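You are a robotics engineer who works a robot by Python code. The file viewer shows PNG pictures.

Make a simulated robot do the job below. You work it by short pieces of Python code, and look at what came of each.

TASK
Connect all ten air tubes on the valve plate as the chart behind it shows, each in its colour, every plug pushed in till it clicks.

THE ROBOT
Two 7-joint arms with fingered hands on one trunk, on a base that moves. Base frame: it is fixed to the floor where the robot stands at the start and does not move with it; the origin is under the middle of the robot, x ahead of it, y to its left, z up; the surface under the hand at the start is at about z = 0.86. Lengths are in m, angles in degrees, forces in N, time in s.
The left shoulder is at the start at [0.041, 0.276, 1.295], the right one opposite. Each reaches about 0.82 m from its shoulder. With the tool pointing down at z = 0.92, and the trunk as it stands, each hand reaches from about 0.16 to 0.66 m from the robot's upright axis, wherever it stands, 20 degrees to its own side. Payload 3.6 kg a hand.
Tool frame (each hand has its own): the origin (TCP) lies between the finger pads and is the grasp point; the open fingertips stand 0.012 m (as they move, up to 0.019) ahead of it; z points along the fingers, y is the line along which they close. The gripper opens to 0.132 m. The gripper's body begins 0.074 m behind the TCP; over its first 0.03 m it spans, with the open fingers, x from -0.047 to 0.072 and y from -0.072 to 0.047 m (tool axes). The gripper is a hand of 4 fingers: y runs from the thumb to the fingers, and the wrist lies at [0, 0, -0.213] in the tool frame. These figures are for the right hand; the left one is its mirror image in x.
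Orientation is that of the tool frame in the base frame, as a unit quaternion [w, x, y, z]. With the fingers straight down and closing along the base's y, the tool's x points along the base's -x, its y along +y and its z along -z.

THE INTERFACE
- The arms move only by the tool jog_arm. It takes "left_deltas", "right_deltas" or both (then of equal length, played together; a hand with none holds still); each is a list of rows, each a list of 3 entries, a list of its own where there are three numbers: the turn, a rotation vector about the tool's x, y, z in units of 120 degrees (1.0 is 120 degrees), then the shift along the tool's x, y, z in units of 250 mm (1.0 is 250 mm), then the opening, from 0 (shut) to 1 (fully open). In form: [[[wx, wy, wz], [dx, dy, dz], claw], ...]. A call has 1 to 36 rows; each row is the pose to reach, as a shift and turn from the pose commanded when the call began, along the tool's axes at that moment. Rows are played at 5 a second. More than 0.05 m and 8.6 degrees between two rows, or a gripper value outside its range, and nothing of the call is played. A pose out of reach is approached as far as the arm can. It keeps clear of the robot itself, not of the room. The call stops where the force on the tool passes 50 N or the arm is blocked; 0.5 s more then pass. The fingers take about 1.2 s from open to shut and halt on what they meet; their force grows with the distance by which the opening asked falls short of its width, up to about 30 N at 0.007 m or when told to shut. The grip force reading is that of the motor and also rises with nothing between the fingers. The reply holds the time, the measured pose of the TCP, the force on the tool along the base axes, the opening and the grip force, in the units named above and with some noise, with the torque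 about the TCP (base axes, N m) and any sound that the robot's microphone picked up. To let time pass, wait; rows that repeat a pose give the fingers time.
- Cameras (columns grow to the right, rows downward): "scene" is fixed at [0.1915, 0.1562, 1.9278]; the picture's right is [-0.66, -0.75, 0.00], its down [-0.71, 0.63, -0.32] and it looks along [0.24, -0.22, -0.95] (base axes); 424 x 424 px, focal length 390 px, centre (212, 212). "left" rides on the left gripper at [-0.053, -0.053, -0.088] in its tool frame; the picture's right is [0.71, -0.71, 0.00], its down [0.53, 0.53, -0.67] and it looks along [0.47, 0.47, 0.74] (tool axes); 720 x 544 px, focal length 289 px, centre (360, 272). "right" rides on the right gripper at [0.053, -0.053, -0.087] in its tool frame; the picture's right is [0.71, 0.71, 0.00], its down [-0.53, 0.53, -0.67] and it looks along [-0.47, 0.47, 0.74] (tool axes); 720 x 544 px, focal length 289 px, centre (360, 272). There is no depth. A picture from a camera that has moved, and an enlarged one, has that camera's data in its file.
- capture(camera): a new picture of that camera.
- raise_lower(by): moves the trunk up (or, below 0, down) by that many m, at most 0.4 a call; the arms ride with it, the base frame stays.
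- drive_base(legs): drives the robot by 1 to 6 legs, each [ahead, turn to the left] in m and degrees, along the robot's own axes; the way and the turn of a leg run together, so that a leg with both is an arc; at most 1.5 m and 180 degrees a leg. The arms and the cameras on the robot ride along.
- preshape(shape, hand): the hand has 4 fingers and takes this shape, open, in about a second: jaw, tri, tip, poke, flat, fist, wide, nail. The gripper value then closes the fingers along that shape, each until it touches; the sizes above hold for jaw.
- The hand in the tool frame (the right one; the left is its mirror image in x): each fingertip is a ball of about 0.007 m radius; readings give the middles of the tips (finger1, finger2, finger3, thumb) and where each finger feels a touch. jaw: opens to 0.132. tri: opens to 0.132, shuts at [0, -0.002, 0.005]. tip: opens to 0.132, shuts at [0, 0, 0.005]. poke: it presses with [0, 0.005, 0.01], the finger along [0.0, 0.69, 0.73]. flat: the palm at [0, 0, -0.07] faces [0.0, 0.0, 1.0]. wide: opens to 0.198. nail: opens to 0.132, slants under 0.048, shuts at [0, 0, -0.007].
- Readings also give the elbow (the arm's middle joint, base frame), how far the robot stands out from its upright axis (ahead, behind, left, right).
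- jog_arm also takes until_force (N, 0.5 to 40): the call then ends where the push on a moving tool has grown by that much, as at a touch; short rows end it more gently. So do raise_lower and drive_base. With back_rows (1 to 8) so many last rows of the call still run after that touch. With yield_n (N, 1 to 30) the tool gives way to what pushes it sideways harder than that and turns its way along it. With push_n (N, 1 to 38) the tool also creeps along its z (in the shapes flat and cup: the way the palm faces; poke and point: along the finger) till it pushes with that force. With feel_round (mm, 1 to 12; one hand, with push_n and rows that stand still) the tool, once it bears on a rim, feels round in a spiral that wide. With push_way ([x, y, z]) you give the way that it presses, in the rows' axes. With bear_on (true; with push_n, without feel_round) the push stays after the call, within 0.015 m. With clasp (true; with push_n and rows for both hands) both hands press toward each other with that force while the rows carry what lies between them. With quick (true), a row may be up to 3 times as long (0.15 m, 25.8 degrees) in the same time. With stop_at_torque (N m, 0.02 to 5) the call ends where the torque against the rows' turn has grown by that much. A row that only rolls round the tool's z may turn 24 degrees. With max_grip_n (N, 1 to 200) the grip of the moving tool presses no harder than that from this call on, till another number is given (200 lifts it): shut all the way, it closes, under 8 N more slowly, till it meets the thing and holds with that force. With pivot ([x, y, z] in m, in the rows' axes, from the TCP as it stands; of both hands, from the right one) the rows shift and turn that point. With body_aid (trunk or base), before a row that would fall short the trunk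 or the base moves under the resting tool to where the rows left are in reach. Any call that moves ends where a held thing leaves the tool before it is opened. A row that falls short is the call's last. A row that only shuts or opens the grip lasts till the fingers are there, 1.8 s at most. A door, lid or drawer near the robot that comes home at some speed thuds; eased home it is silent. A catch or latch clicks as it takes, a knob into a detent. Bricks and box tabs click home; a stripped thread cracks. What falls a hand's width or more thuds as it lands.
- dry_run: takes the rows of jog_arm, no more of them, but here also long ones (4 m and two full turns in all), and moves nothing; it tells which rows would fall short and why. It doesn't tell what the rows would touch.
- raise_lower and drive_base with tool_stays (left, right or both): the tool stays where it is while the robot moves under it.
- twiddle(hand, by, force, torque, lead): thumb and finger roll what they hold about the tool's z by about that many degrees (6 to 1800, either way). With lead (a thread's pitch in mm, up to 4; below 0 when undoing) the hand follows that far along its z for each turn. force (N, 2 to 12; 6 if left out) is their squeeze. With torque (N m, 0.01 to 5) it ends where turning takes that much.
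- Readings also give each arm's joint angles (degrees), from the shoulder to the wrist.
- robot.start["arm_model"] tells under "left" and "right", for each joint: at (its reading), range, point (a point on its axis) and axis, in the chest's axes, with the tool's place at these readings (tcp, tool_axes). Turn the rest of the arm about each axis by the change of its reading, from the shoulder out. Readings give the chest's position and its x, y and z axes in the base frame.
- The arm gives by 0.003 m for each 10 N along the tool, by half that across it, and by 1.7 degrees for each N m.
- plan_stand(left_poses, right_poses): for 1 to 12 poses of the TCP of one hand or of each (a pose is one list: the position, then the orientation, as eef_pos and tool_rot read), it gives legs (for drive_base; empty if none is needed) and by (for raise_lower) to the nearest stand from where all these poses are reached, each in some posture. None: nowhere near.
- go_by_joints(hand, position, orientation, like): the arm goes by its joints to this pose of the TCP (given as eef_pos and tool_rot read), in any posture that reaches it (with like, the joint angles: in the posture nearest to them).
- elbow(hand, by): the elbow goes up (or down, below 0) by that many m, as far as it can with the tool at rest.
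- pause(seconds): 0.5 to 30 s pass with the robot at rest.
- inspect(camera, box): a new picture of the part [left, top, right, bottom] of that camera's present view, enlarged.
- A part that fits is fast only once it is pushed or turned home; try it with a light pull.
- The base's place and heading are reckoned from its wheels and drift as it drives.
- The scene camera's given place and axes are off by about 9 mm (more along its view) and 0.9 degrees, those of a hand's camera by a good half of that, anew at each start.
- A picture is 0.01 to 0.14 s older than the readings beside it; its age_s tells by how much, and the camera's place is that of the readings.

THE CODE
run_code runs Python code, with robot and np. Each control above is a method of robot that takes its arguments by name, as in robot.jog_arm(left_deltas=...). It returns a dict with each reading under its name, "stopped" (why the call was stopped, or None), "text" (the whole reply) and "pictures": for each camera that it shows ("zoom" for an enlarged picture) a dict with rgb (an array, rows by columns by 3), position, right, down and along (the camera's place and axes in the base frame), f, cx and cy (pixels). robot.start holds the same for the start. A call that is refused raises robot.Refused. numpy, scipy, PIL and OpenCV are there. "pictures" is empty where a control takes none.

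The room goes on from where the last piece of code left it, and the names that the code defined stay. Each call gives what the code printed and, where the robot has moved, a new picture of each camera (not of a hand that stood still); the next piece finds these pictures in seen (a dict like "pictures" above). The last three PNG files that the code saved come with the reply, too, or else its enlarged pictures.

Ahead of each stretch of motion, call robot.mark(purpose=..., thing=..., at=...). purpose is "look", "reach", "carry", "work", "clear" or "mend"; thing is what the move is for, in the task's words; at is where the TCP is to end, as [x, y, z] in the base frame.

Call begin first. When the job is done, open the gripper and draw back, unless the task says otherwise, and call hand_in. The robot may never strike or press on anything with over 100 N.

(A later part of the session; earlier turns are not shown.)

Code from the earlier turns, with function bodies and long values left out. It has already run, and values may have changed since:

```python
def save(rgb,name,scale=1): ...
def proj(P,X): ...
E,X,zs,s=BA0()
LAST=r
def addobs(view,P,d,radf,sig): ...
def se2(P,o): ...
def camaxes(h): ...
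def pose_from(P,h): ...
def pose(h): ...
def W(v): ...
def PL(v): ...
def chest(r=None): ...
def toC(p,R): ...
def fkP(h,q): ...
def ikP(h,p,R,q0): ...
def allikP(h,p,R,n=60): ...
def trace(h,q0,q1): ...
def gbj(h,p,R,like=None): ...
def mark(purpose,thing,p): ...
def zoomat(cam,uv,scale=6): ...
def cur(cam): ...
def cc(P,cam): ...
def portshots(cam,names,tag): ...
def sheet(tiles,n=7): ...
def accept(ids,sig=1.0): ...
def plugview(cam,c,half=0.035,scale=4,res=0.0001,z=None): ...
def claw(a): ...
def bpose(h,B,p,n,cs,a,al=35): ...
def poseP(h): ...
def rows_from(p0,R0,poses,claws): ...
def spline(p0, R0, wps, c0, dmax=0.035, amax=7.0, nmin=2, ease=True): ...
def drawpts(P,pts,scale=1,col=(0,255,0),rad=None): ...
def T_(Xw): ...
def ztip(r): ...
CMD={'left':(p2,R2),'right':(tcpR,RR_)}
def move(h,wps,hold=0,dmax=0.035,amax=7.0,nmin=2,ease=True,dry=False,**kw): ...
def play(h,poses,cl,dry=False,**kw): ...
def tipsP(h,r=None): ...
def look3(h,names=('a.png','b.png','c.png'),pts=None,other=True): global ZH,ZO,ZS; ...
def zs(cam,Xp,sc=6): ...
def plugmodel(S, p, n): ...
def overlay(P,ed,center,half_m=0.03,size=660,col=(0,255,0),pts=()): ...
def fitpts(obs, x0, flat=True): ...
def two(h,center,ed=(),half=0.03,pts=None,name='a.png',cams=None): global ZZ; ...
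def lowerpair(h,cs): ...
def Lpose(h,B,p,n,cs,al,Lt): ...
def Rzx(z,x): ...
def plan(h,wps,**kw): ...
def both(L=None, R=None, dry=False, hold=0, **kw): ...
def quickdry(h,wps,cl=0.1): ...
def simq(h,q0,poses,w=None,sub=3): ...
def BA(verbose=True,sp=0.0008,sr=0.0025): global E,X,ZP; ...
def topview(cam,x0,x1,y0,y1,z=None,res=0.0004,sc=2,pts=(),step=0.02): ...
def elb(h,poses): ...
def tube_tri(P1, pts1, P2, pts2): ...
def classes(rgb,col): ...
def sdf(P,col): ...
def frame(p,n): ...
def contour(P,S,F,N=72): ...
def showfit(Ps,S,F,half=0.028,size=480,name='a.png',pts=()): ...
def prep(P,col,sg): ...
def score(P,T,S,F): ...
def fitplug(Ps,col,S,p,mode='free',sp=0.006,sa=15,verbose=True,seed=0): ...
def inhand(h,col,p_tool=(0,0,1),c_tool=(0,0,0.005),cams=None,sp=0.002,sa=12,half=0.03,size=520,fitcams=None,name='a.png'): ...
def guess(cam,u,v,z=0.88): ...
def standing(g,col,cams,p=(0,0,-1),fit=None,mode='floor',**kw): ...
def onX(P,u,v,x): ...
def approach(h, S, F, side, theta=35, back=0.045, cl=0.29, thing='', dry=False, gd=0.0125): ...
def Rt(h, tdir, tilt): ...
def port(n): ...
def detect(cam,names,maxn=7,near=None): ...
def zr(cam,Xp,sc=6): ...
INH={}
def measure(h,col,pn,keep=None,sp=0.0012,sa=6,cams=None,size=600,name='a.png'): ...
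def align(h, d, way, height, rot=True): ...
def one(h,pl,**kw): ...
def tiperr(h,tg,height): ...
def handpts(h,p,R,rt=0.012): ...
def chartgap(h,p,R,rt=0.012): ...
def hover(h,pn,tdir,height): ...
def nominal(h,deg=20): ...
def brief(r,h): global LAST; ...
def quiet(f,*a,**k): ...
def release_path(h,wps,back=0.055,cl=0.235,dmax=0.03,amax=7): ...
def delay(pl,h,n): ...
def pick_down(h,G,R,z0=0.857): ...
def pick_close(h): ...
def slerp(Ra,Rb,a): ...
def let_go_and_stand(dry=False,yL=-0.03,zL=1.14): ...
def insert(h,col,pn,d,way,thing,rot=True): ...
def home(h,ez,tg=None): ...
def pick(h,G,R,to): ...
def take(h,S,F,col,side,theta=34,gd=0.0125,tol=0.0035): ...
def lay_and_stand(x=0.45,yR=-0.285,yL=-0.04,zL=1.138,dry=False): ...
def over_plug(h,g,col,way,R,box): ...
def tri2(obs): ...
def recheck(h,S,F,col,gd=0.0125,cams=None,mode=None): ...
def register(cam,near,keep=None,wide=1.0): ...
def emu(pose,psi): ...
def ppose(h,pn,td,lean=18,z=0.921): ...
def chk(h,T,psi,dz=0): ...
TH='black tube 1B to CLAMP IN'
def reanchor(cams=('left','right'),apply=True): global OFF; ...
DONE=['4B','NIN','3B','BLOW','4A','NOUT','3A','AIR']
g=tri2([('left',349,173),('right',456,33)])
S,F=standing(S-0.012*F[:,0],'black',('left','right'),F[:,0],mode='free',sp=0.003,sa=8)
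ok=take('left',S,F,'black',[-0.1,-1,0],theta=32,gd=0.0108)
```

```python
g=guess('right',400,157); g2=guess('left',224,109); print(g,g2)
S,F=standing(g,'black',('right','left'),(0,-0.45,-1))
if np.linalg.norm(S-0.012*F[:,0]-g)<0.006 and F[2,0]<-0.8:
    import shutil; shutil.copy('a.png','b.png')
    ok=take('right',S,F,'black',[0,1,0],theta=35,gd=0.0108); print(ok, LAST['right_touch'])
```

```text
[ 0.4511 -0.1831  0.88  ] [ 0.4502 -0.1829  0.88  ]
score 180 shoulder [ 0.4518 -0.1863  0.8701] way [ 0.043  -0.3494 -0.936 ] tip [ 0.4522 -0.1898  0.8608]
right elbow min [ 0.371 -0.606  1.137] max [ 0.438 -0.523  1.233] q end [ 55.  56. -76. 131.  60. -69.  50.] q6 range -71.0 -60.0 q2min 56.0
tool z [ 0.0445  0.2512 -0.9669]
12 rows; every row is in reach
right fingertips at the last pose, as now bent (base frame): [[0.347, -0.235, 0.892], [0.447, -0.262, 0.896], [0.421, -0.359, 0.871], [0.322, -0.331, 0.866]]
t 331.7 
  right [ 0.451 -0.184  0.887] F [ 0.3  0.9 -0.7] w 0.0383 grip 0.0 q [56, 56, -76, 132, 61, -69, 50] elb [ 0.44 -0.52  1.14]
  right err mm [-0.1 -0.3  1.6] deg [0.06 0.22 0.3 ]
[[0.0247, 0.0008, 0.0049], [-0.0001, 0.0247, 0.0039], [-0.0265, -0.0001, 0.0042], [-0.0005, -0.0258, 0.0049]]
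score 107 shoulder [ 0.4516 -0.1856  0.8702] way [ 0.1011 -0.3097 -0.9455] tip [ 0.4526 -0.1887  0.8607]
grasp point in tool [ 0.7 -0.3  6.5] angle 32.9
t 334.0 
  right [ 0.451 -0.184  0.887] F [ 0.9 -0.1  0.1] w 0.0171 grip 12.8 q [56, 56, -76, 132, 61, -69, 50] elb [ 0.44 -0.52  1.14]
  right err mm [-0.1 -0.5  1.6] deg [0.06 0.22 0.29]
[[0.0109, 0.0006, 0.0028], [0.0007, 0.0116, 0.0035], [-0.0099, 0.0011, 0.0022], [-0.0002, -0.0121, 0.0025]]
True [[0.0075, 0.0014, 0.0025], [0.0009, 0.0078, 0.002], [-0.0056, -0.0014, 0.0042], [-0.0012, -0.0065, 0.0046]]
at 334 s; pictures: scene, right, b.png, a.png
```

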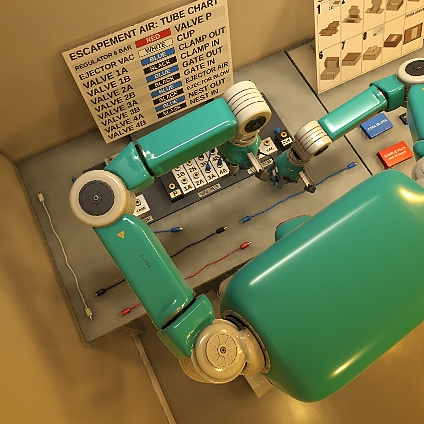

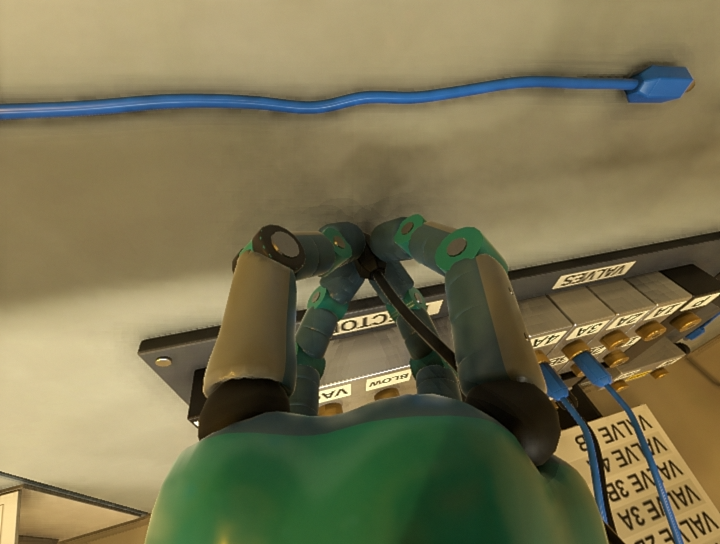

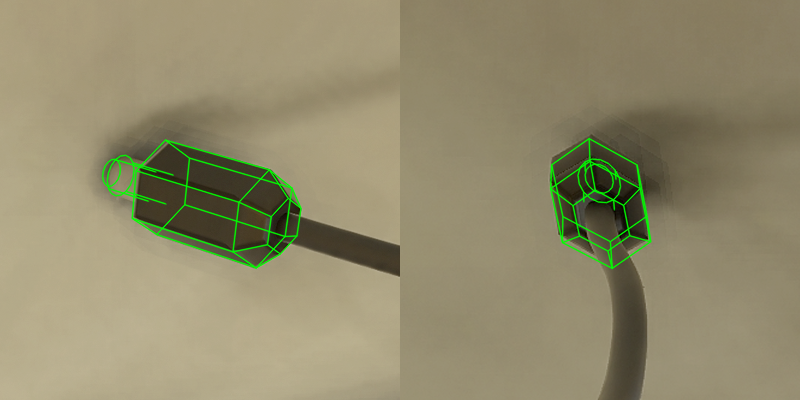

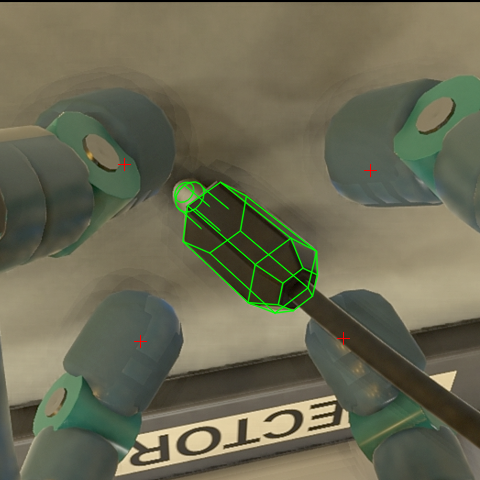

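```python
INH['left']=nominal('left',20); INH['right']=nominal('right',20)
CMD['left']=poseP('left'); CMD['right']=poseP('right')
hp,hR=hover('left','1B',[0.1,-1],0.026); pL,RL_=CMD['left']
Lq=plan('left',[(np.array([0.52,0.04,1.08]),slerp(RL_,hR,0.6),0),(hp+[-0.015,0,0.035],hR,0),(hp,hR,0)],dmax=0.019,amax=5)
RRo=Rt('right',[0.45,0.9],28); pR,RR=CMD['right']
Rq=plan('right',[(pR+[0.005,0.01,0.06],slerp(RR,RRo,0.4),0),(np.array([0.49,-0.095,1.02]),RRo,0)],dmax=0.013,amax=4)
print(hp,len(Lq[0]),len(Rq[0])); elb('left',Lq[0]); elb('right',Rq[0]); rr=both(L=Lq,R=Rq,dry=True)
if 'every row' in rr['text']:
    mark('carry',TH,hp); r=both(L=Lq,R=Rq,hold=1)
    d,way,S=measure('left','black','1B',sp=0.002,sa=9)
```

```text
[0.6097 0.0637 0.9619] 16 16
left elbow min [0.396 0.265 1.166] max [0.425 0.356 1.301] q end [ 71.  35. -65.  82.  89. -74.  10.] q6 range -98.0 -74.0 q2min 29.0
right elbow min [ 0.437 -0.533  1.142] max [ 0.479 -0.47   1.174] q end [ 67.  48. -62. 132.  65. -76.  85.] q6 range -76.0 -69.0 q2min 48.0
16 rows; every row is in reach
left fingertips at the last pose, as now bent (base frame): [[0.598, -0.109, 0.963], [0.613, -0.112, 0.963], [0.615, -0.097, 0.958], [0.601, -0.097, 0.957]]
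right fingertips at the last pose, as now bent (base frame): [[0.445, -0.211, 1.021], [0.456, -0.221, 1.021], [0.447, -0.231, 1.014], [0.435, -0.221, 1.013]]
t 337.9 
  left [0.613 0.064 0.964] F [0.7 1.  0.3] w 0.0093 grip 13.3 q [71, 35, -64, 82, 88, -75, 10] elb [0.4  0.34 1.16]
  right [ 0.488 -0.095  1.017] F [-1.5  0.2 -0.5] w 0.0163 grip 12.7 q [66, 48, -62, 133, 64, -76, 86] elb [ 0.48 -0.47  1.17]
  left err mm [ 2.6 -0.8  3.5] deg [ 0.11 -0.27  0.03]
  right err mm [-2.2 -0.4 -3.1] deg [-0.08 -0.13 -0.01]
left ports ['1B', '2B', '2A', 'P'] dv [ 0.9 -0.9  0.5] [0.02 0.01 0.06] res 0.13
right ports ['1B', '2B', '1A', '2A', 'P', 'REG', 'CUP'] dv [-0.   1.8 -0.3] [-0.04  0.02  0.01] res 0.06
score 79 shoulder [0.6154 0.0617 0.9471] way [ 0.0608 -0.0194 -0.998 ] tip [0.6161 0.0616 0.9371]
tip-port mm [ 6.3 -0.9 27.9] lean deg [ 3.5 -1.1] in tool [ 5.2 -0.5 16.8] [ 0.261 -0.185  0.947]
at 338 s; pictures: scene, right, left, a.png
```

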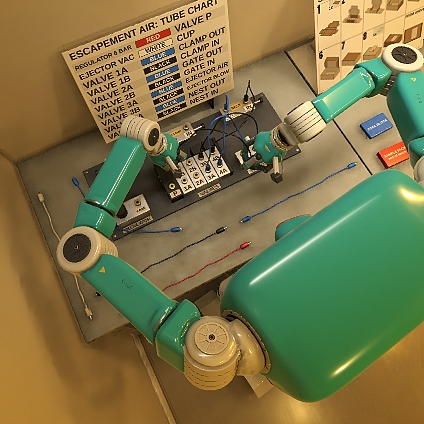

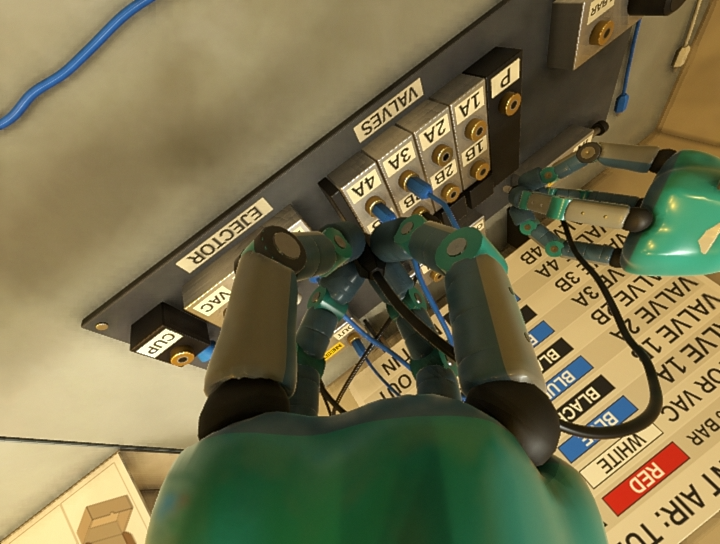

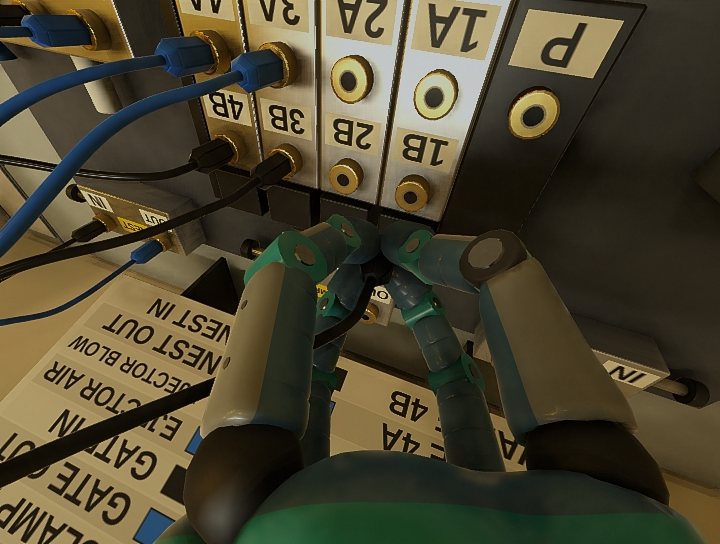

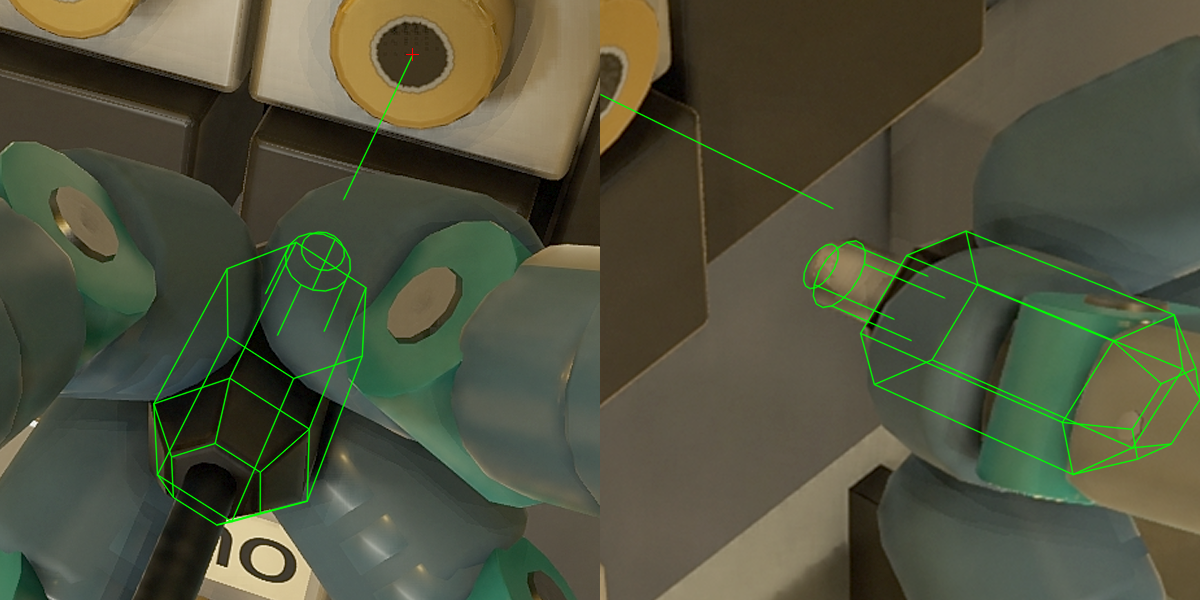

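```python
ok=insert('left','black','1B',d,way,TH)
```

```text
t 339.6 
  left [0.609 0.066 0.941] F [-0.7  0.1 -0.6] w 0.0093 grip 13.0 q [71, 33, -66, 78, 90, -76, 8] elb [0.4  0.33 1.16]
  left err mm [ 0.3  0.5 -2.5] deg [ 0.1   0.23 -0.07]
tip-port mm [1.2 1.1 3.5] lean deg [ 2.1 -0.1] in tool [ 5.2 -0.5 16.4] [ 0.284 -0.152  0.947]
t 340.1 
  left [0.608 0.065 0.939] F [ 0.2  0.1 -0.2] w 0.0093 grip 12.8 q [71, 34, -66, 79, 90, -75, 8] elb [0.4  0.33 1.16]
  left err mm [-0.5  1.5 -0.1] deg [-0.04  0.28 -0.05]
tip-port by arm mm [-0.6  1.2  4.7]
t 340.6 
  left [0.607 0.065 0.938] F [-0.1 -0.   0.4] w 0.0093 grip 13.5 q [71, 33, -66, 79, 90, -75, 8] elb [0.4  0.33 1.16]
  left err mm [-2.5  3.4 -1.3] deg [0.11 0.28 0.09]
tip-port by arm mm [-2.2  2.4  1.6]
t 342.0 STOP: stopped in row 4 (left hand): the force on the tool changed by as much as was asked; the commanded pose now li
  left [0.61  0.063 0.936] F [0.4 1.2 2.5] w 0.0098 grip 12.6 q [71, 33, -66, 78, 90, -75, 8] elb [0.4  0.33 1.16]
  left err mm [-0.9  1.2  2.5] deg [ 0.04  0.24 -0.05]
tip-port by arm mm [ 0.9 -1.5 -1.2]
not entered
at 342 s; pictures: scene, left, b.png
```

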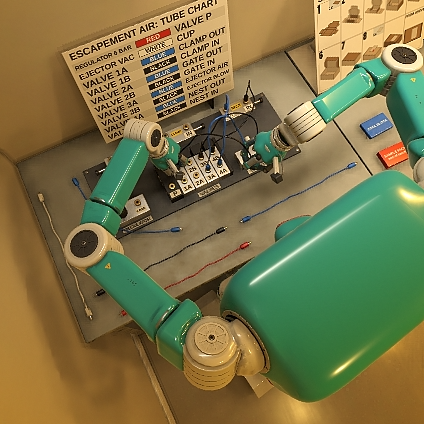

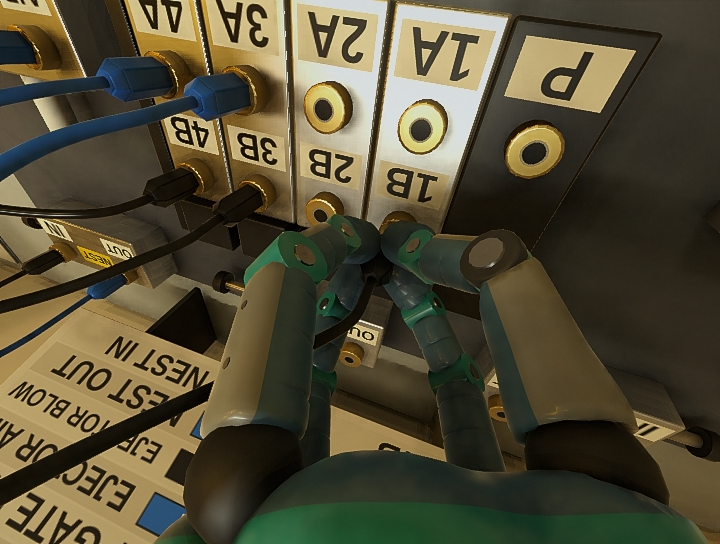

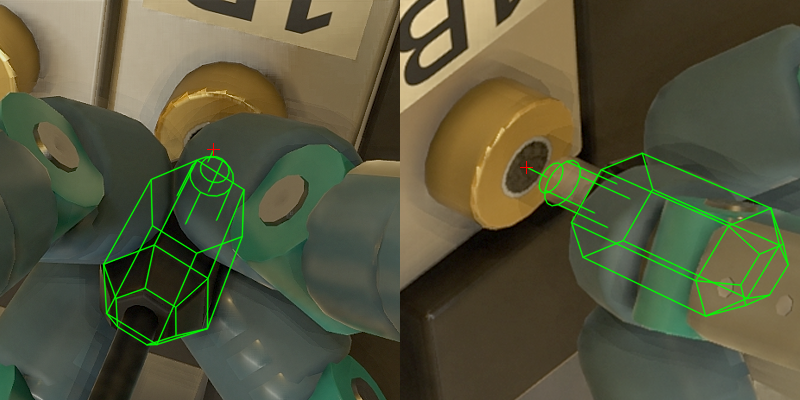

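```python
A=np.array([poseP('left')[0] for i in range(8)]); print(((A-A.mean(0))*1000).round(2))
d,way,S=measure('left','black','1B',sp=0.0008,sa=3)
P=zr('right',port('1B'),6); u=proj(P,X['1B']).astype(int); a=P['rgb'][max(0,u[1]-90):u[1]+90,max(0,u[0]-90):u[0]+90]; save(a,'b.png',4)
for ax in np.eye(3): print(4*(proj(P,X['1B']+W(ax)*0.001)-proj(P,X['1B'])))
```

```text
[[0. 0. 0.]
 [0. 0. 0.]
 [0. 0. 0.]
 [0. 0. 0.]
 [0. 0. 0.]
 [0. 0. 0.]
 [0. 0. 0.]
 [0. 0. 0.]]
left ports ['2B', '2A', 'P', 'COUT'] dv [ 0.3  1.4 -0.1] [ 0.02  0.04 -0.08] res 0.05
right ports ['2B', '1A', '2A', 'P', 'REG', 'GIN', 'CUP'] dv [ 0.1  1.8 -0.1] [-0.02  0.01 -0.03] res 0.07
score 66 shoulder [0.611  0.0606 0.9179] way [ 0.0366 -0.0121 -0.9993] tip [0.6114 0.0605 0.9079]
tip-port mm [ 1.6 -2.  -1.2] lean deg [ 2.1 -0.7] in tool [ 5.  -0.3 16.4] [ 0.278 -0.146  0.95 ]
[ 1.5283 18.5965]
[ 18.6143 -14.3446]
[17.8314  8.7935]
at 342 s; pictures: a.png, b.png
```

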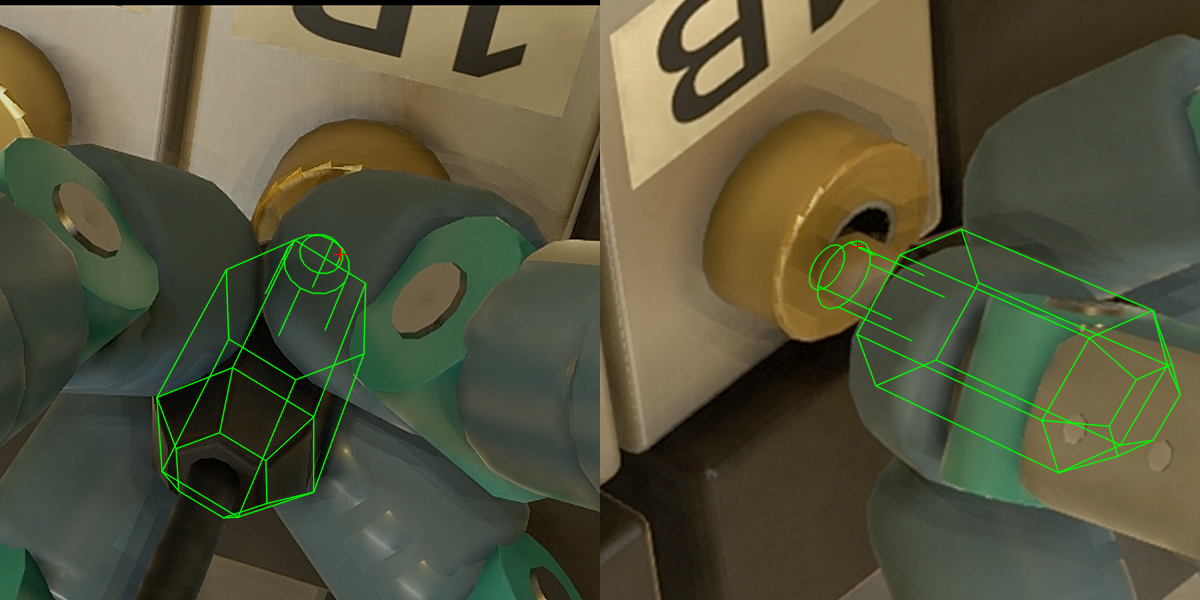

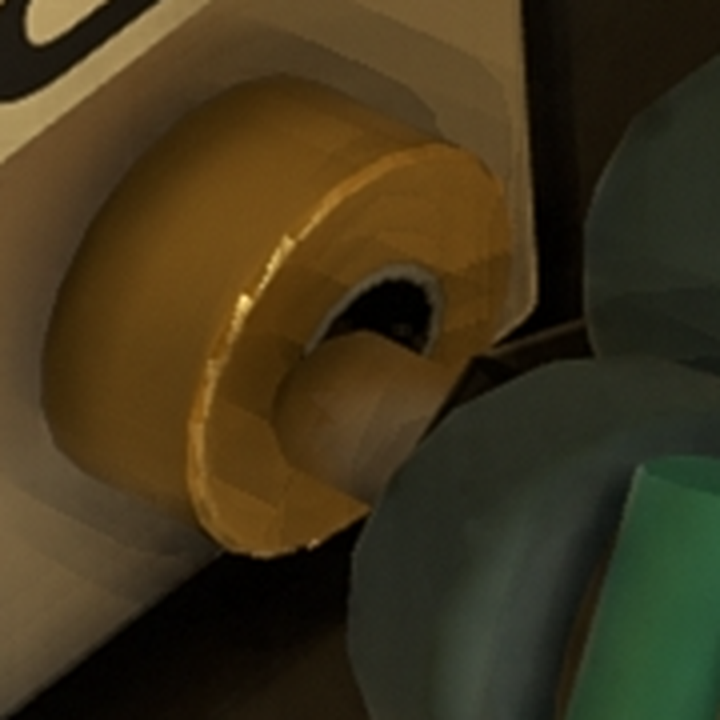

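```python
def look(h,col,pn,name='b.png'):
    (d,way,S),txt=quiet(measure,h,col,pn,sp=0.0007,sa=2.5,size=400,name=name); print(txt.split('\n')[-2]); return d,way
def enter(h,col,pn,e):
    for k,gain in enumerate((0.85,0.7)):
        if np.linalg.norm(e[:2])<0.0012: break
        p,R=CMD[h]; r=one(h,([(p-[gain*e[0],gain*e[1],(e[2]-0.0015)*(0.6 if e[2]>0.0015 else 1)],R)]*3,[0]*3)); e,_=look(h,col,pn)
    if np.linalg.norm(e[:2])>0.002: print('still off'); return False
    p,R=CMD[h]; dz=e[2]+0.0055; n=int(np.ceil(dz/0.002))
    r=one(h,([(p-[0.6*e[0],0.6*e[1],dz*i/n],R) for i in range(1,n+1)],[0]*n),until_force=6); e,_=look(h,col,pn)
    if e[2]>-0.002 and np.linalg.norm(e[:2])>0.001: print('not entered'); return False
    p,R=CMD[h]; F_=PL(r[h+'_wrist_force']); dz=0.0105+e[2]+0.0085-max(F_[2],0)*0.0006; n=int(np.ceil(dz/0.0025))
    side=np.array([*np.clip(F_[:2]*0.0002,-0.0007,0.0007),0])
    r=one(h,([(p+side-[0,0,dz*i/n],R) for i in range(1,n+1)],[0]*n),until_force=18)
    ok='snap' in r['text']; print('SNAP' if ok else 'no snap'); return ok
def insert(h,col,pn,d,way,thing,rot=True):
    mark('work',thing,align(h,d,way,-0.010)[0])
    CMD[h]=poseP(h); tg=align(h,d,way,0.0035,rot)
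    r=one(h,plan(h,[tg],dmax=0.008,amax=2.5),hold=1)
    if r['stopped']: return False
    e,way=look(h,col,pn)
    if abs(e[2]-0.0035)>0.004 or np.linalg.norm(e[:2])>0.005: print('unexpected'); return False
    return enter(h,col,pn,e)
ok=enter('left','black','1B',d)
```

```text
t 343.2 
  left [0.607 0.064 0.937] F [-0.3  0.3 -0.5] w 0.0098 grip 13.1 q [71, 33, -66, 78, 90, -75, 8] elb [0.4  0.33 1.15]
  left err mm [ 1.3 -1.5 -0.9] deg [0.12 0.03 0.04]
tip-port mm [-0.3 -0.8  0.4] lean deg [ 1.2 -1.1] in tool [ 4.7 -0.6 16.6] [ 0.262 -0.152  0.953]
t 344.1 
  left [0.608 0.064 0.933] F [1.3 0.3 2.6] w 0.0098 grip 12.9 q [70, 33, -66, 78, 90, -75, 8] elb [0.4  0.33 1.15]
  left err mm [ 1.8 -0.3  1.5] deg [ 0.   -0.07  0.17]
tip-port mm [ 0.8  0.7 -3.2] lean deg [ 2.1 -0.3] in tool [ 5.  -0.6 16.4] [ 0.282 -0.149  0.948]
t 345.6  heard: snap
  left [0.609 0.065 0.924] F [ 2.8  1.5 13.6] w 0.0099 grip 12.6 q [69, 33, -66, 77, 89, -74, 8] elb [0.4  0.33 1.15]
  left err mm [1.  0.4 8.2] deg [-0.19 -0.46  0.14]
SNAP
at 346 s; pictures: scene, left, b.png
```

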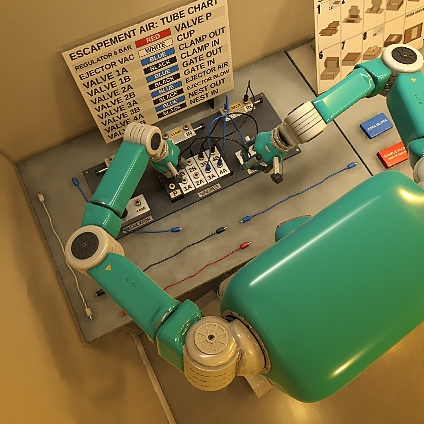

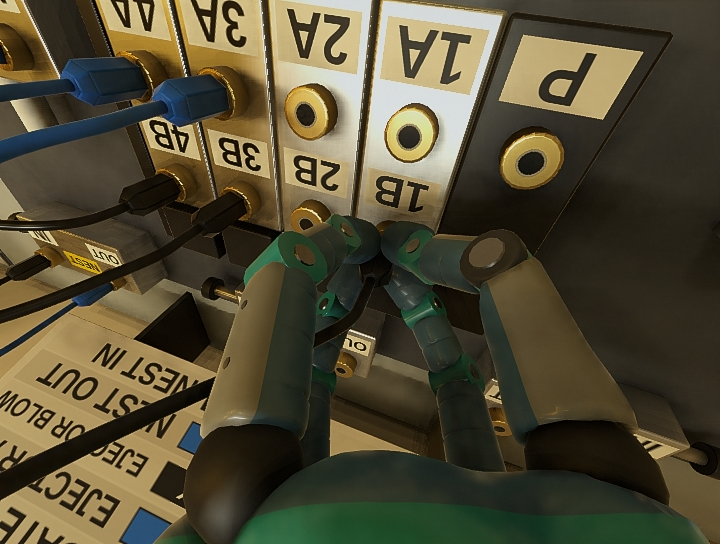

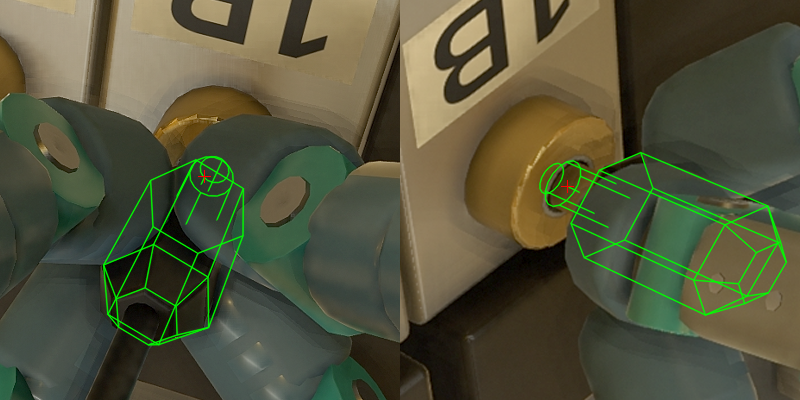

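```python
DONE+=['1B']
CMD['right']=poseP('right'); pR,RR=CMD['right']
td=[0.45,0.9]; hp,hR=hover('right','CIN',td,0.035)
Rq=plan('right',[(np.array([0.525,-0.02,1.085]),Rt('right',td,16),0),(np.array([0.62,0.01,1.105]),Rt('right',td,12),0),(np.array([0.705,-0.012,1.06]),slerp(Rt('right',td,12),hR,0.7),0),(hp,hR,0)],dmax=0.021,amax=4)
RLo=Rt('left',[0.1,-1],25)
Lq=release_path('left',[(np.array([0.68,0.185,1.015]),RLo,0.235)],dmax=0.025)
o=elb('right',Rq[0]+[hover('right','CIN',td,-0.012)]); print(o[-1][1]); elb('left',Lq[0])
print(min(chartgap('right',*p) for p in Rq[0]),chartgap('right',*hover('right','CIN',td,-0.012)),chartgap('left',*Lq[0][-1]))
rr=both(L=Lq,R=delay(Rq,'right',4),dry=True); print(quickdry('right',Rq[0]+[hover('right','CIN',td,-0.02)]))
```

```text
right elbow min [ 0.484 -0.458  1.154] max [ 0.511 -0.297  1.255] q end [ 75.  18. -66.  52.  77. -66.  35.] q6 range -90.0 -66.0 q2min 18.0
[ 0.498  -0.302   1.1539]
left elbow min [0.388 0.329 1.15 ] max [0.399 0.367 1.194] q end [ 74.  40. -58.  58. 100. -82. -18.] q6 range -82.0 -74.0 q2min 32.0
0.0202 0.0082 0.0729
25 rows; every row is in reach
left fingertips at the last pose, as now bent (base frame): [[0.697, -0.011, 1.015], [0.711, -0.014, 1.016], [0.714, 0.0, 1.009], [0.699, 0.001, 1.009]]
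right fingertips at the last pose, as now bent (base frame): [[0.689, -0.201, 0.971], [0.701, -0.212, 0.971], [0.691, -0.221, 0.966], [0.679, -0.212, 0.964]]
every row is in reach
at 346 s; pictures: scene
```

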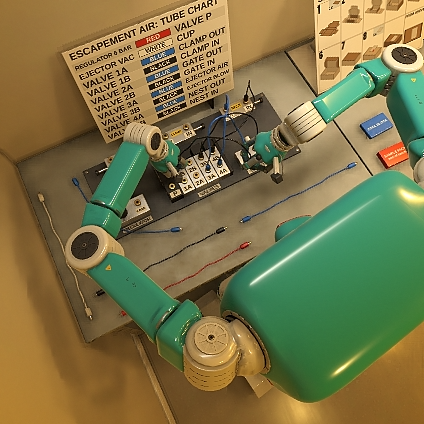

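```python
mark('carry',TH,hp)
r=robot.elbow(hand='right',by=0.09); brief(r,'right')
CMD['right']=poseP('right')
Rq=plan('right',[(np.array([0.525,-0.02,1.085]),Rt('right',td,16),0),(np.array([0.62,0.01,1.105]),Rt('right',td,12),0),(np.array([0.705,-0.012,1.06]),slerp(Rt('right',td,12),hR,0.7),0),(hp,hR,0)],dmax=0.021,amax=4)
o=elb('right',Rq[0]+[hover('right','CIN',td,-0.012)]); print(o[-1][1])
rr=both(L=Lq,R=delay(Rq,'right',4),dry=True)
if 'every row' in rr['text']:
    r=both(L=Lq,R=delay(Rq,'right',4),hold=1)
    d,way,S=measure('right','black','CIN',sp=0.002,sa=9)
```

```text
t 346.9 
  right [ 0.488 -0.096  1.017] F [-0.4  0.4 -0.5] w 0.0162 grip 12.8 q [87, 54, -83, 134, 67, -58, 94] elb [ 0.48 -0.47  1.27]
right elbow min [ 0.489 -0.454  1.188] max [ 0.51  -0.3    1.316] q end [ 82.  20. -82.  53.  93. -57.  36.] q6 range -78.0 -57.0 q2min 20.0
[ 0.5049 -0.3006  1.1876]
25 rows; every row is in reach
left fingertips at the last pose, as now bent (base frame): [[0.697, -0.011, 1.015], [0.711, -0.014, 1.016], [0.714, 0.0, 1.009], [0.699, 0.001, 1.009]]
right fingertips at the last pose, as now bent (base frame): [[0.689, -0.201, 0.97], [0.7, -0.211, 0.97], [0.69, -0.221, 0.965], [0.679, -0.212, 0.964]]
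t 353.1 
  left [0.681 0.185 1.016] F [ 0.9 -0.3  1.2] w 0.0308 grip 0.1 q [74, 40, -57, 59, 100, -83, -17] elb [0.39 0.36 1.19]
  right [ 0.721 -0.02   0.97 ] F [ 0.2 -0.  -0.3] w 0.0166 grip 12.7 q [86, 23, -81, 57, 94, -62, 38] elb [ 0.51 -0.31  1.21]
  left err mm [-0.7 -0.7  0.6] deg [ 0.1   0.02 -0.02]
  right err mm [ 2.5  0.3 -0.7] deg [-0.05 -0.05  0.05]
right ports ['CIN', 'COUT', 'GOUT'] dv [-1.2  0.4 -0.6] [ 0.01 -0.02 -0.04] res 0.02
left ports ['CIN', 'COUT', 'GOUT'] dv [0.4 0.6 0.3] [-0.05  0.04  0.1 ] res 0.03
score 98 shoulder [ 0.7215 -0.018   0.9532] way [-0.0196  0.014  -0.9997] tip [ 0.7213 -0.0179  0.9432]
tip-port mm [ 1.6  0.5 34.1] lean deg [-1.1  0.8] in tool [-2.2 -3.1 17. ] [-0.221 -0.256  0.941]
at 353 s; pictures: scene, right, left, a.png
```

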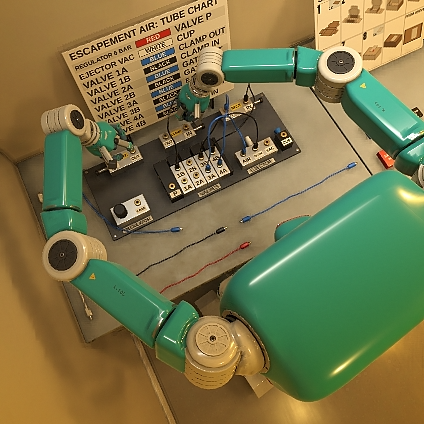

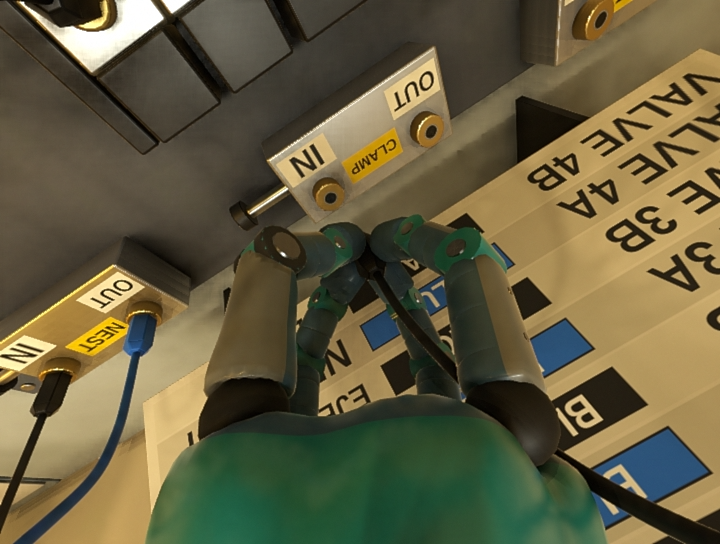

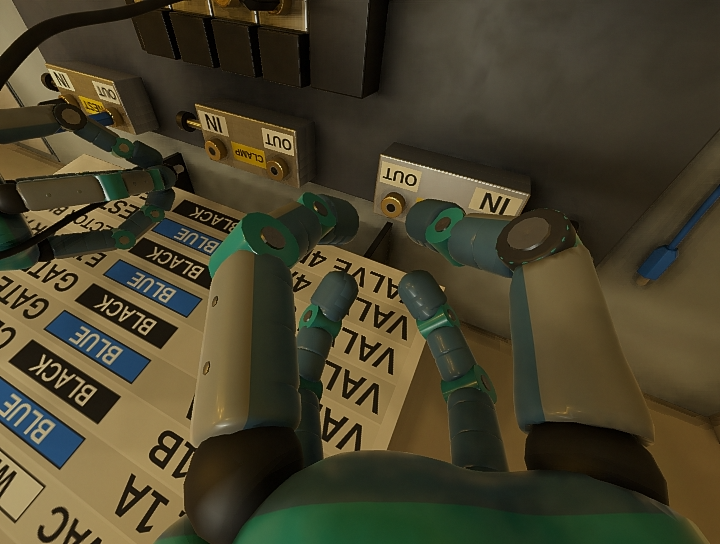

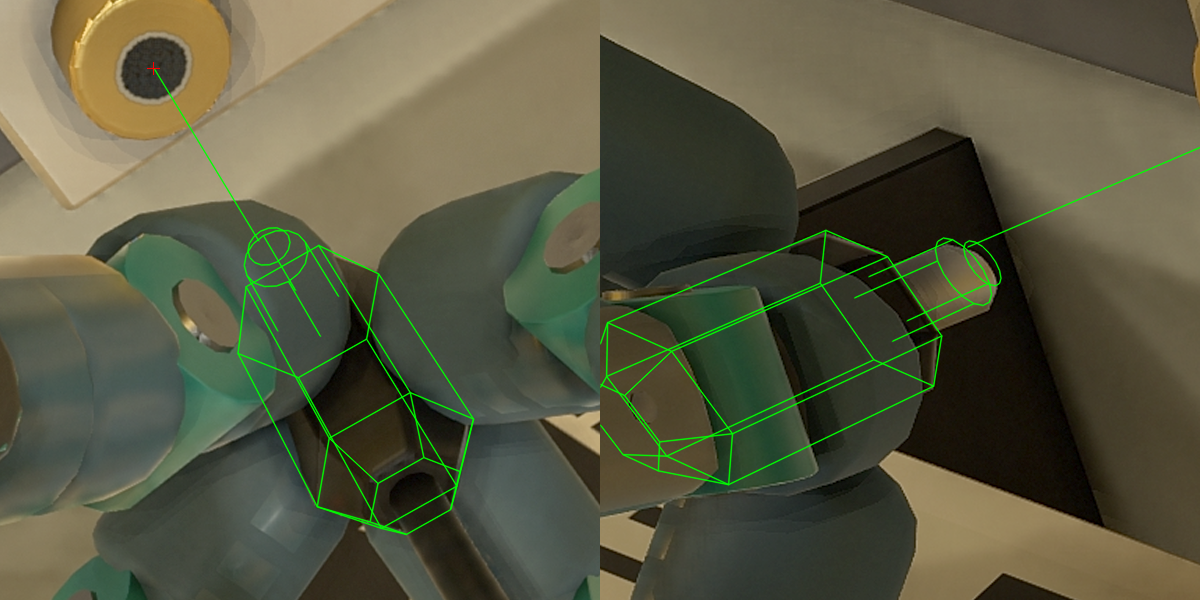

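```python
ok=insert('right','black','CIN',d,way,TH)
```

```text
t 354.7 
  right [ 0.719 -0.019  0.94 ] F [-0.3 -0.6  0.3] w 0.0166 grip 12.6 q [84, 22, -82, 57, 91, -59, 40] elb [ 0.51 -0.31  1.2 ]
  right err mm [-0.   0.5 -1.3] deg [ 0.24 -0.12  0.04]
tip-port mm [1.  0.2 3.2] lean deg [1.6 0. ] in tool [-2.4 -2.8 16.8] [-0.233 -0.234  0.944]
t 356.0 
  right [ 0.718 -0.02   0.932] F [-0.2 -1.1  4. ] w 0.0166 grip 12.9 q [83, 22, -82, 56, 91, -58, 39] elb [ 0.51 -0.31  1.19]
  right err mm [-1.4 -0.   1.4] deg [ 0.2  -0.22  0.08]
tip-port mm [ 0.1 -0.2 -3.4] lean deg [0.5 0.5] in tool [-2.3 -2.8 17. ] [-0.218 -0.251  0.943]
t 357.5  heard: snap
  right [ 0.72  -0.02   0.924] F [ 1.3 -1.8 11.7] w 0.0168 grip 13.0 q [82, 21, -82, 55, 90, -58, 39] elb [ 0.5  -0.31  1.18]
  right err mm [ 0.  -0.   6.8] deg [ 0.37 -0.55  0.04]
SNAP
at 358 s; pictures: scene, right, b.png
```

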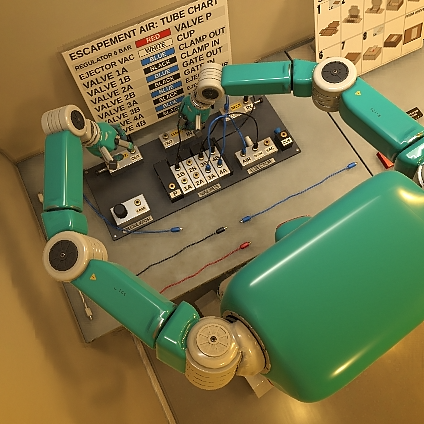

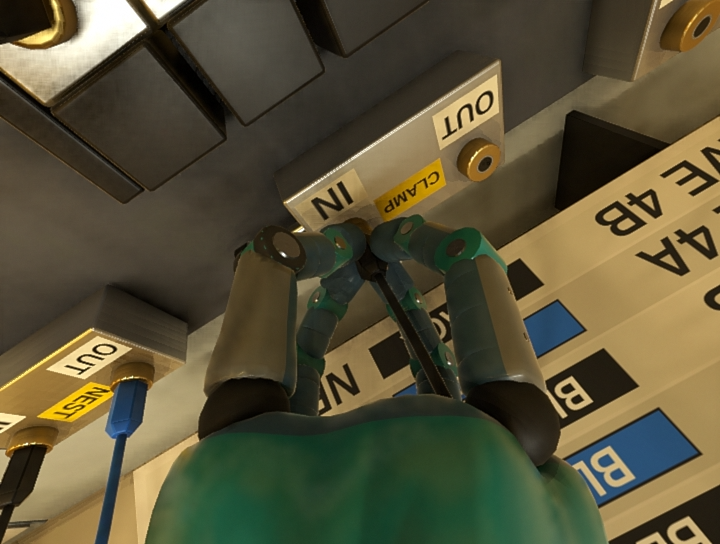

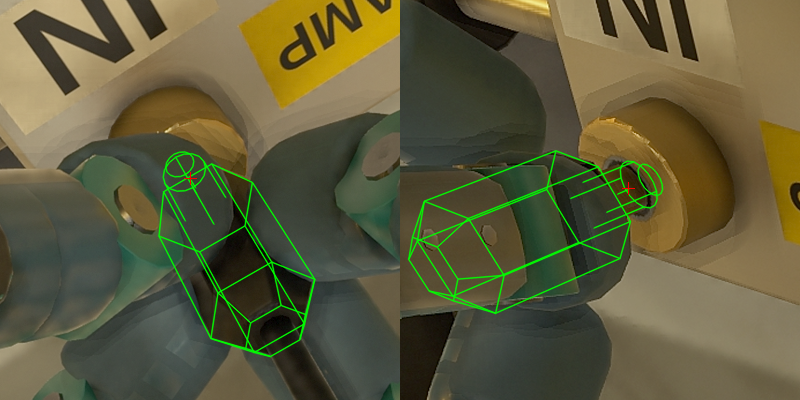

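```python
DONE+=['CIN']
save(robot.inspect(camera='scene',box=[150,80,270,200])['pictures']['zoom']['rgb'],'a.png',2)
save(topview('scene',0.28,0.56,-0.10,0.50,res=0.0006,sc=4,step=0.02),'b.png')
```

```text
at 358 s; pictures: a.png, b.png
```

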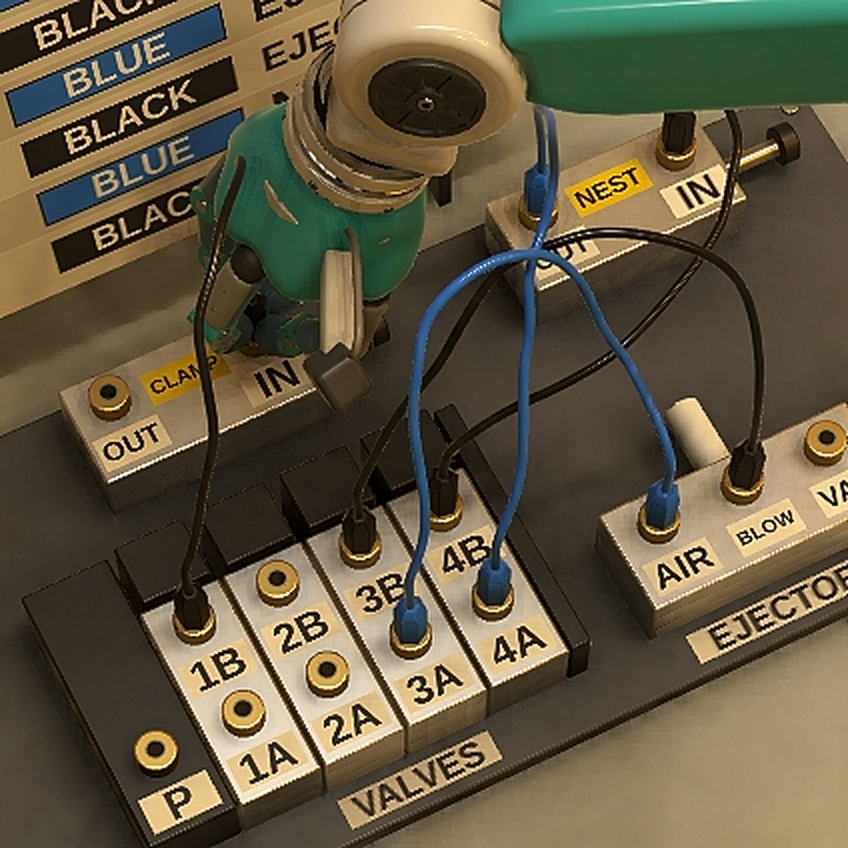

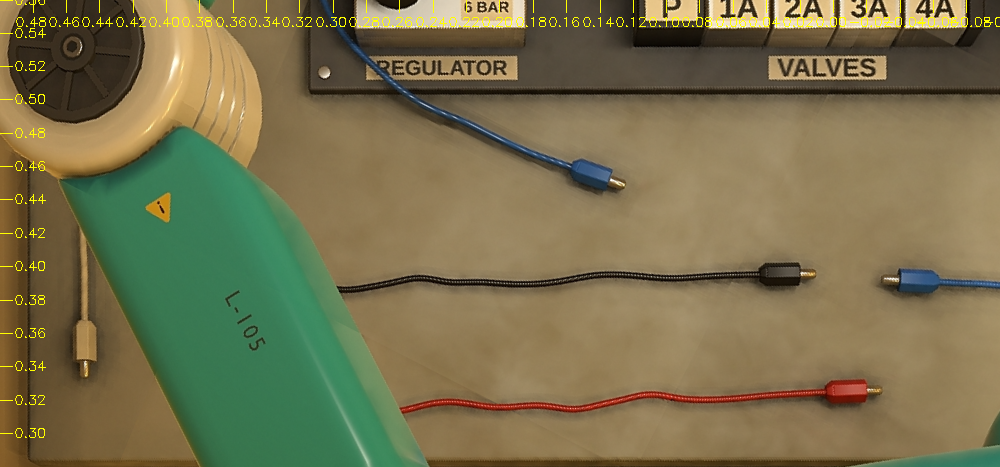

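```python
TH='black tube 2B to GATE IN'
RvR=Rzx([0,0,-1],[-0.155,1,0]); pl_,Rl=poseP('right')
Rq=release_path('right',[(pl_-0.175*Rl[:,2],Rl,0.235),(np.array([0.62,-0.05,1.14]),slerp(Rl,RvR,0.3),0.3),(np.array([0.50,-0.015,1.10]),slerp(Rl,RvR,0.7),0.55),(np.array([0.415,0.022,0.99]),RvR,0.9),(np.array([0.396,0.032,0.935]),RvR,1.0)],dmax=0.032)
print(len(Rq[0]),min(chartgap('right',*p,rt=0.023) for p in Rq[0])); elb('right',Rq[0]); rr=both(R=Rq,dry=True)
if 'every row' in rr['text']:
    mark('reach',TH,[0.396,0.032,0.86]); r=both(R=Rq)
    if not r['stopped']: G=over_plug('right',(0.396,0.032),'black',[0,-1,0],RvR,(0.33,0.47,-0.09,0.15))
```

```text
24 0.0076
right elbow min [ 0.488 -0.385  1.189] max [ 0.511 -0.224  1.335] q end [ 96.   9. -92.  99.  90. -70. 107.] q6 range -80.0 -57.0 q2min 9.0
24 rows; every row is in reach
right fingertips at the last pose, as now bent (base frame): [[0.39, -0.064, 0.932], [0.4, -0.077, 0.932], [0.388, -0.085, 0.932], [0.378, -0.074, 0.932]]
t 363.4 
  right [0.396 0.032 0.935] F [-0.6  0.6  0. ] w 0.132 grip 0.1 q [98, 10, -92, 100, 90, -69, 108] elb [ 0.49 -0.22  1.25]
  right err mm [ 0.9 -0.6 -0.2] deg [ 0.24 -0.37  0.26]
t 364.3 
  right [0.396 0.032 0.936] F [ 0.3  0.8 -0.7] w 0.132 grip 0.1 q [98, 10, -92, 100, 90, -69, 108] elb [ 0.49 -0.22  1.25]
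score 102 shoulder [0.3959 0.0234 0.866 ] way [ 0.0059 -1.      0.    ] tip [0.3959 0.0134 0.866 ]
[0.3958 0.0349 0.866 ]
at 364 s; pictures: scene, right, a.png, b.png
```

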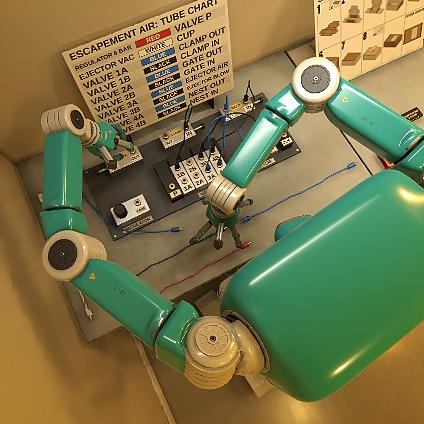

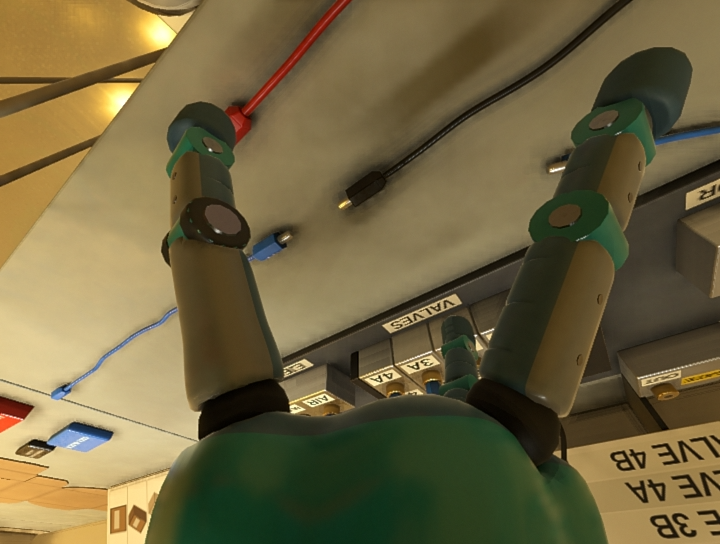

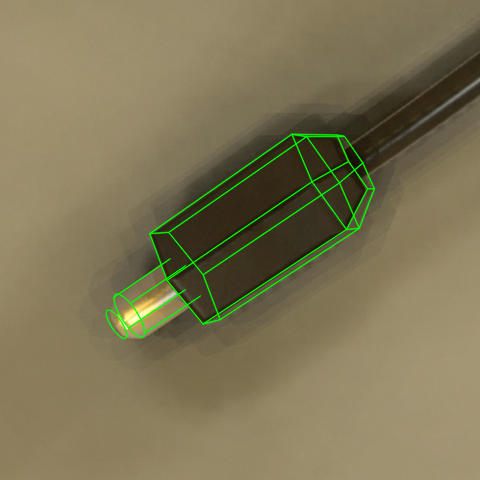

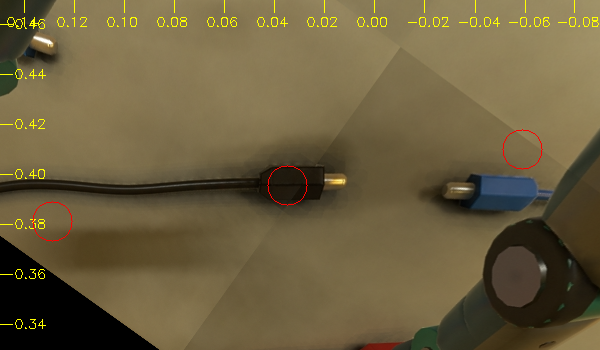

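```python
ok=pick('right',G,RvR,[0.447,-0.165,1.192]); print(ok)
if ok:
    CMD['right']=poseP('right'); CMD['left']=poseP('left')
    Rv2=Rzx([0,0,-1],[-0.12,1,0])
    Rq=plan('right',[(np.array([0.43,-0.025,0.99]),Rv2,0),(np.array([0.447,-0.115,1.11]),Rv2,0),(np.array([0.45,-0.165,1.192]),Rv2,0)],dmax=0.019,amax=5)
    RLw=Rt('left',[0,-1],22)
    Lq=plan('left',[(np.array([0.555,0.135,1.03]),RLw,0.29),(np.array([0.45,0.02,0.99]),RLw,0.29)],dmax=0.026,amax=5)
    print(len(Rq[0]),len(Lq[0])); elb('left',Lq[0]); elb('right',Rq[0])
    Lq=delay(Lq,'left',max(0,len(Rq[0])-len(Lq[0])))
    rr=both(L=Lq,R=Rq,dry=True)
    if 'every row' in rr['text']: r=both(L=Lq,R=Rq,hold=2)
```

```text
t 368.2 STOP: stopped in row 14 (right hand): the force on the tool changed by as much as was asked; the commanded pose now 
  right [0.392 0.035 0.861] F [ 0.2 -0.7 -0.3] w 0.0216 grip 0.0 q [91, 4, -99, 94, 85, -64, 107] elb [ 0.48 -0.21  1.2 ]
  err mm [-2.9  0.5  2.4] deg [-0.09  0.45 -0.29]
[[ 0.3791  0.1283  0.8671]
 [ 0.4098  0.0384  0.8673]
 [ 0.4069 -0.0596  0.8682]
 [ 0.375   0.0326  0.8659]]
t 369.5 
  right [0.393 0.035 0.86 ] F [0.6 0.5 3.1] w 0.0114 grip 4.8 q [91, 4, -99, 93, 85, -64, 107] elb [ 0.48 -0.21  1.2 ]
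  err mm [ 2.3 -0.2 -0.2] deg [-0.04 -0.06 -0.06]
t 370.8 
  right [0.394 0.034 0.889] F [ 0.7  0.3 -0.3] w 0.0113 grip 4.9 q [94, 6, -96, 96, 87, -66, 108] elb [ 0.49 -0.22  1.22]
  err mm [-3.  -0.  -0.4] deg [-0.02  0.01  0.03]
True
22 14
left elbow min [0.349 0.368 1.163] max [0.389 0.42  1.195] q end [ 67.  43. -64. 121.  83. -74.  35.] q6 range -82.0 -74.0 q2min 42.0
right elbow min [ 0.448 -0.454  1.227] max [ 0.503 -0.218  1.393] q end [112.  58. -74. 121. 121. -89.  88.] q6 range -89.0 -66.0 q2min 7.0
22 rows; every row is in reach
left fingertips at the last pose, as now bent (base frame): [[0.42, -0.112, 0.991], [0.45, -0.121, 0.992], [0.458, -0.092, 0.98], [0.428, -0.084, 0.98]]
right fingertips at the last pose, as now bent (base frame): [[0.403, -0.193, 1.194], [0.401, -0.282, 1.199], [0.376, -0.367, 1.194], [0.378, -0.278, 1.199]]
t 375.6 
  left [0.45  0.023 0.99 ] F [-0.1  1.1  0. ] w 0.038 grip 0.0 q [68, 44, -64, 122, 83, -74, 36] elb [0.37 0.38 1.16]
  right [ 0.45  -0.165  1.193] F [-0.2  0.5  0.6] w 0.0111 grip 4.8 q [112, 58, -73, 120, 122, -90, 88] elb [ 0.45 -0.45  1.39]
  left err mm [-0.4  2.8  0.1] deg [-0.07 -0.11  0.28]
  right err mm [ 1.3 -0.  -0.4] deg [-0.09  0.03  0.2 ]
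at 376 s; pictures: scene, right, left
```

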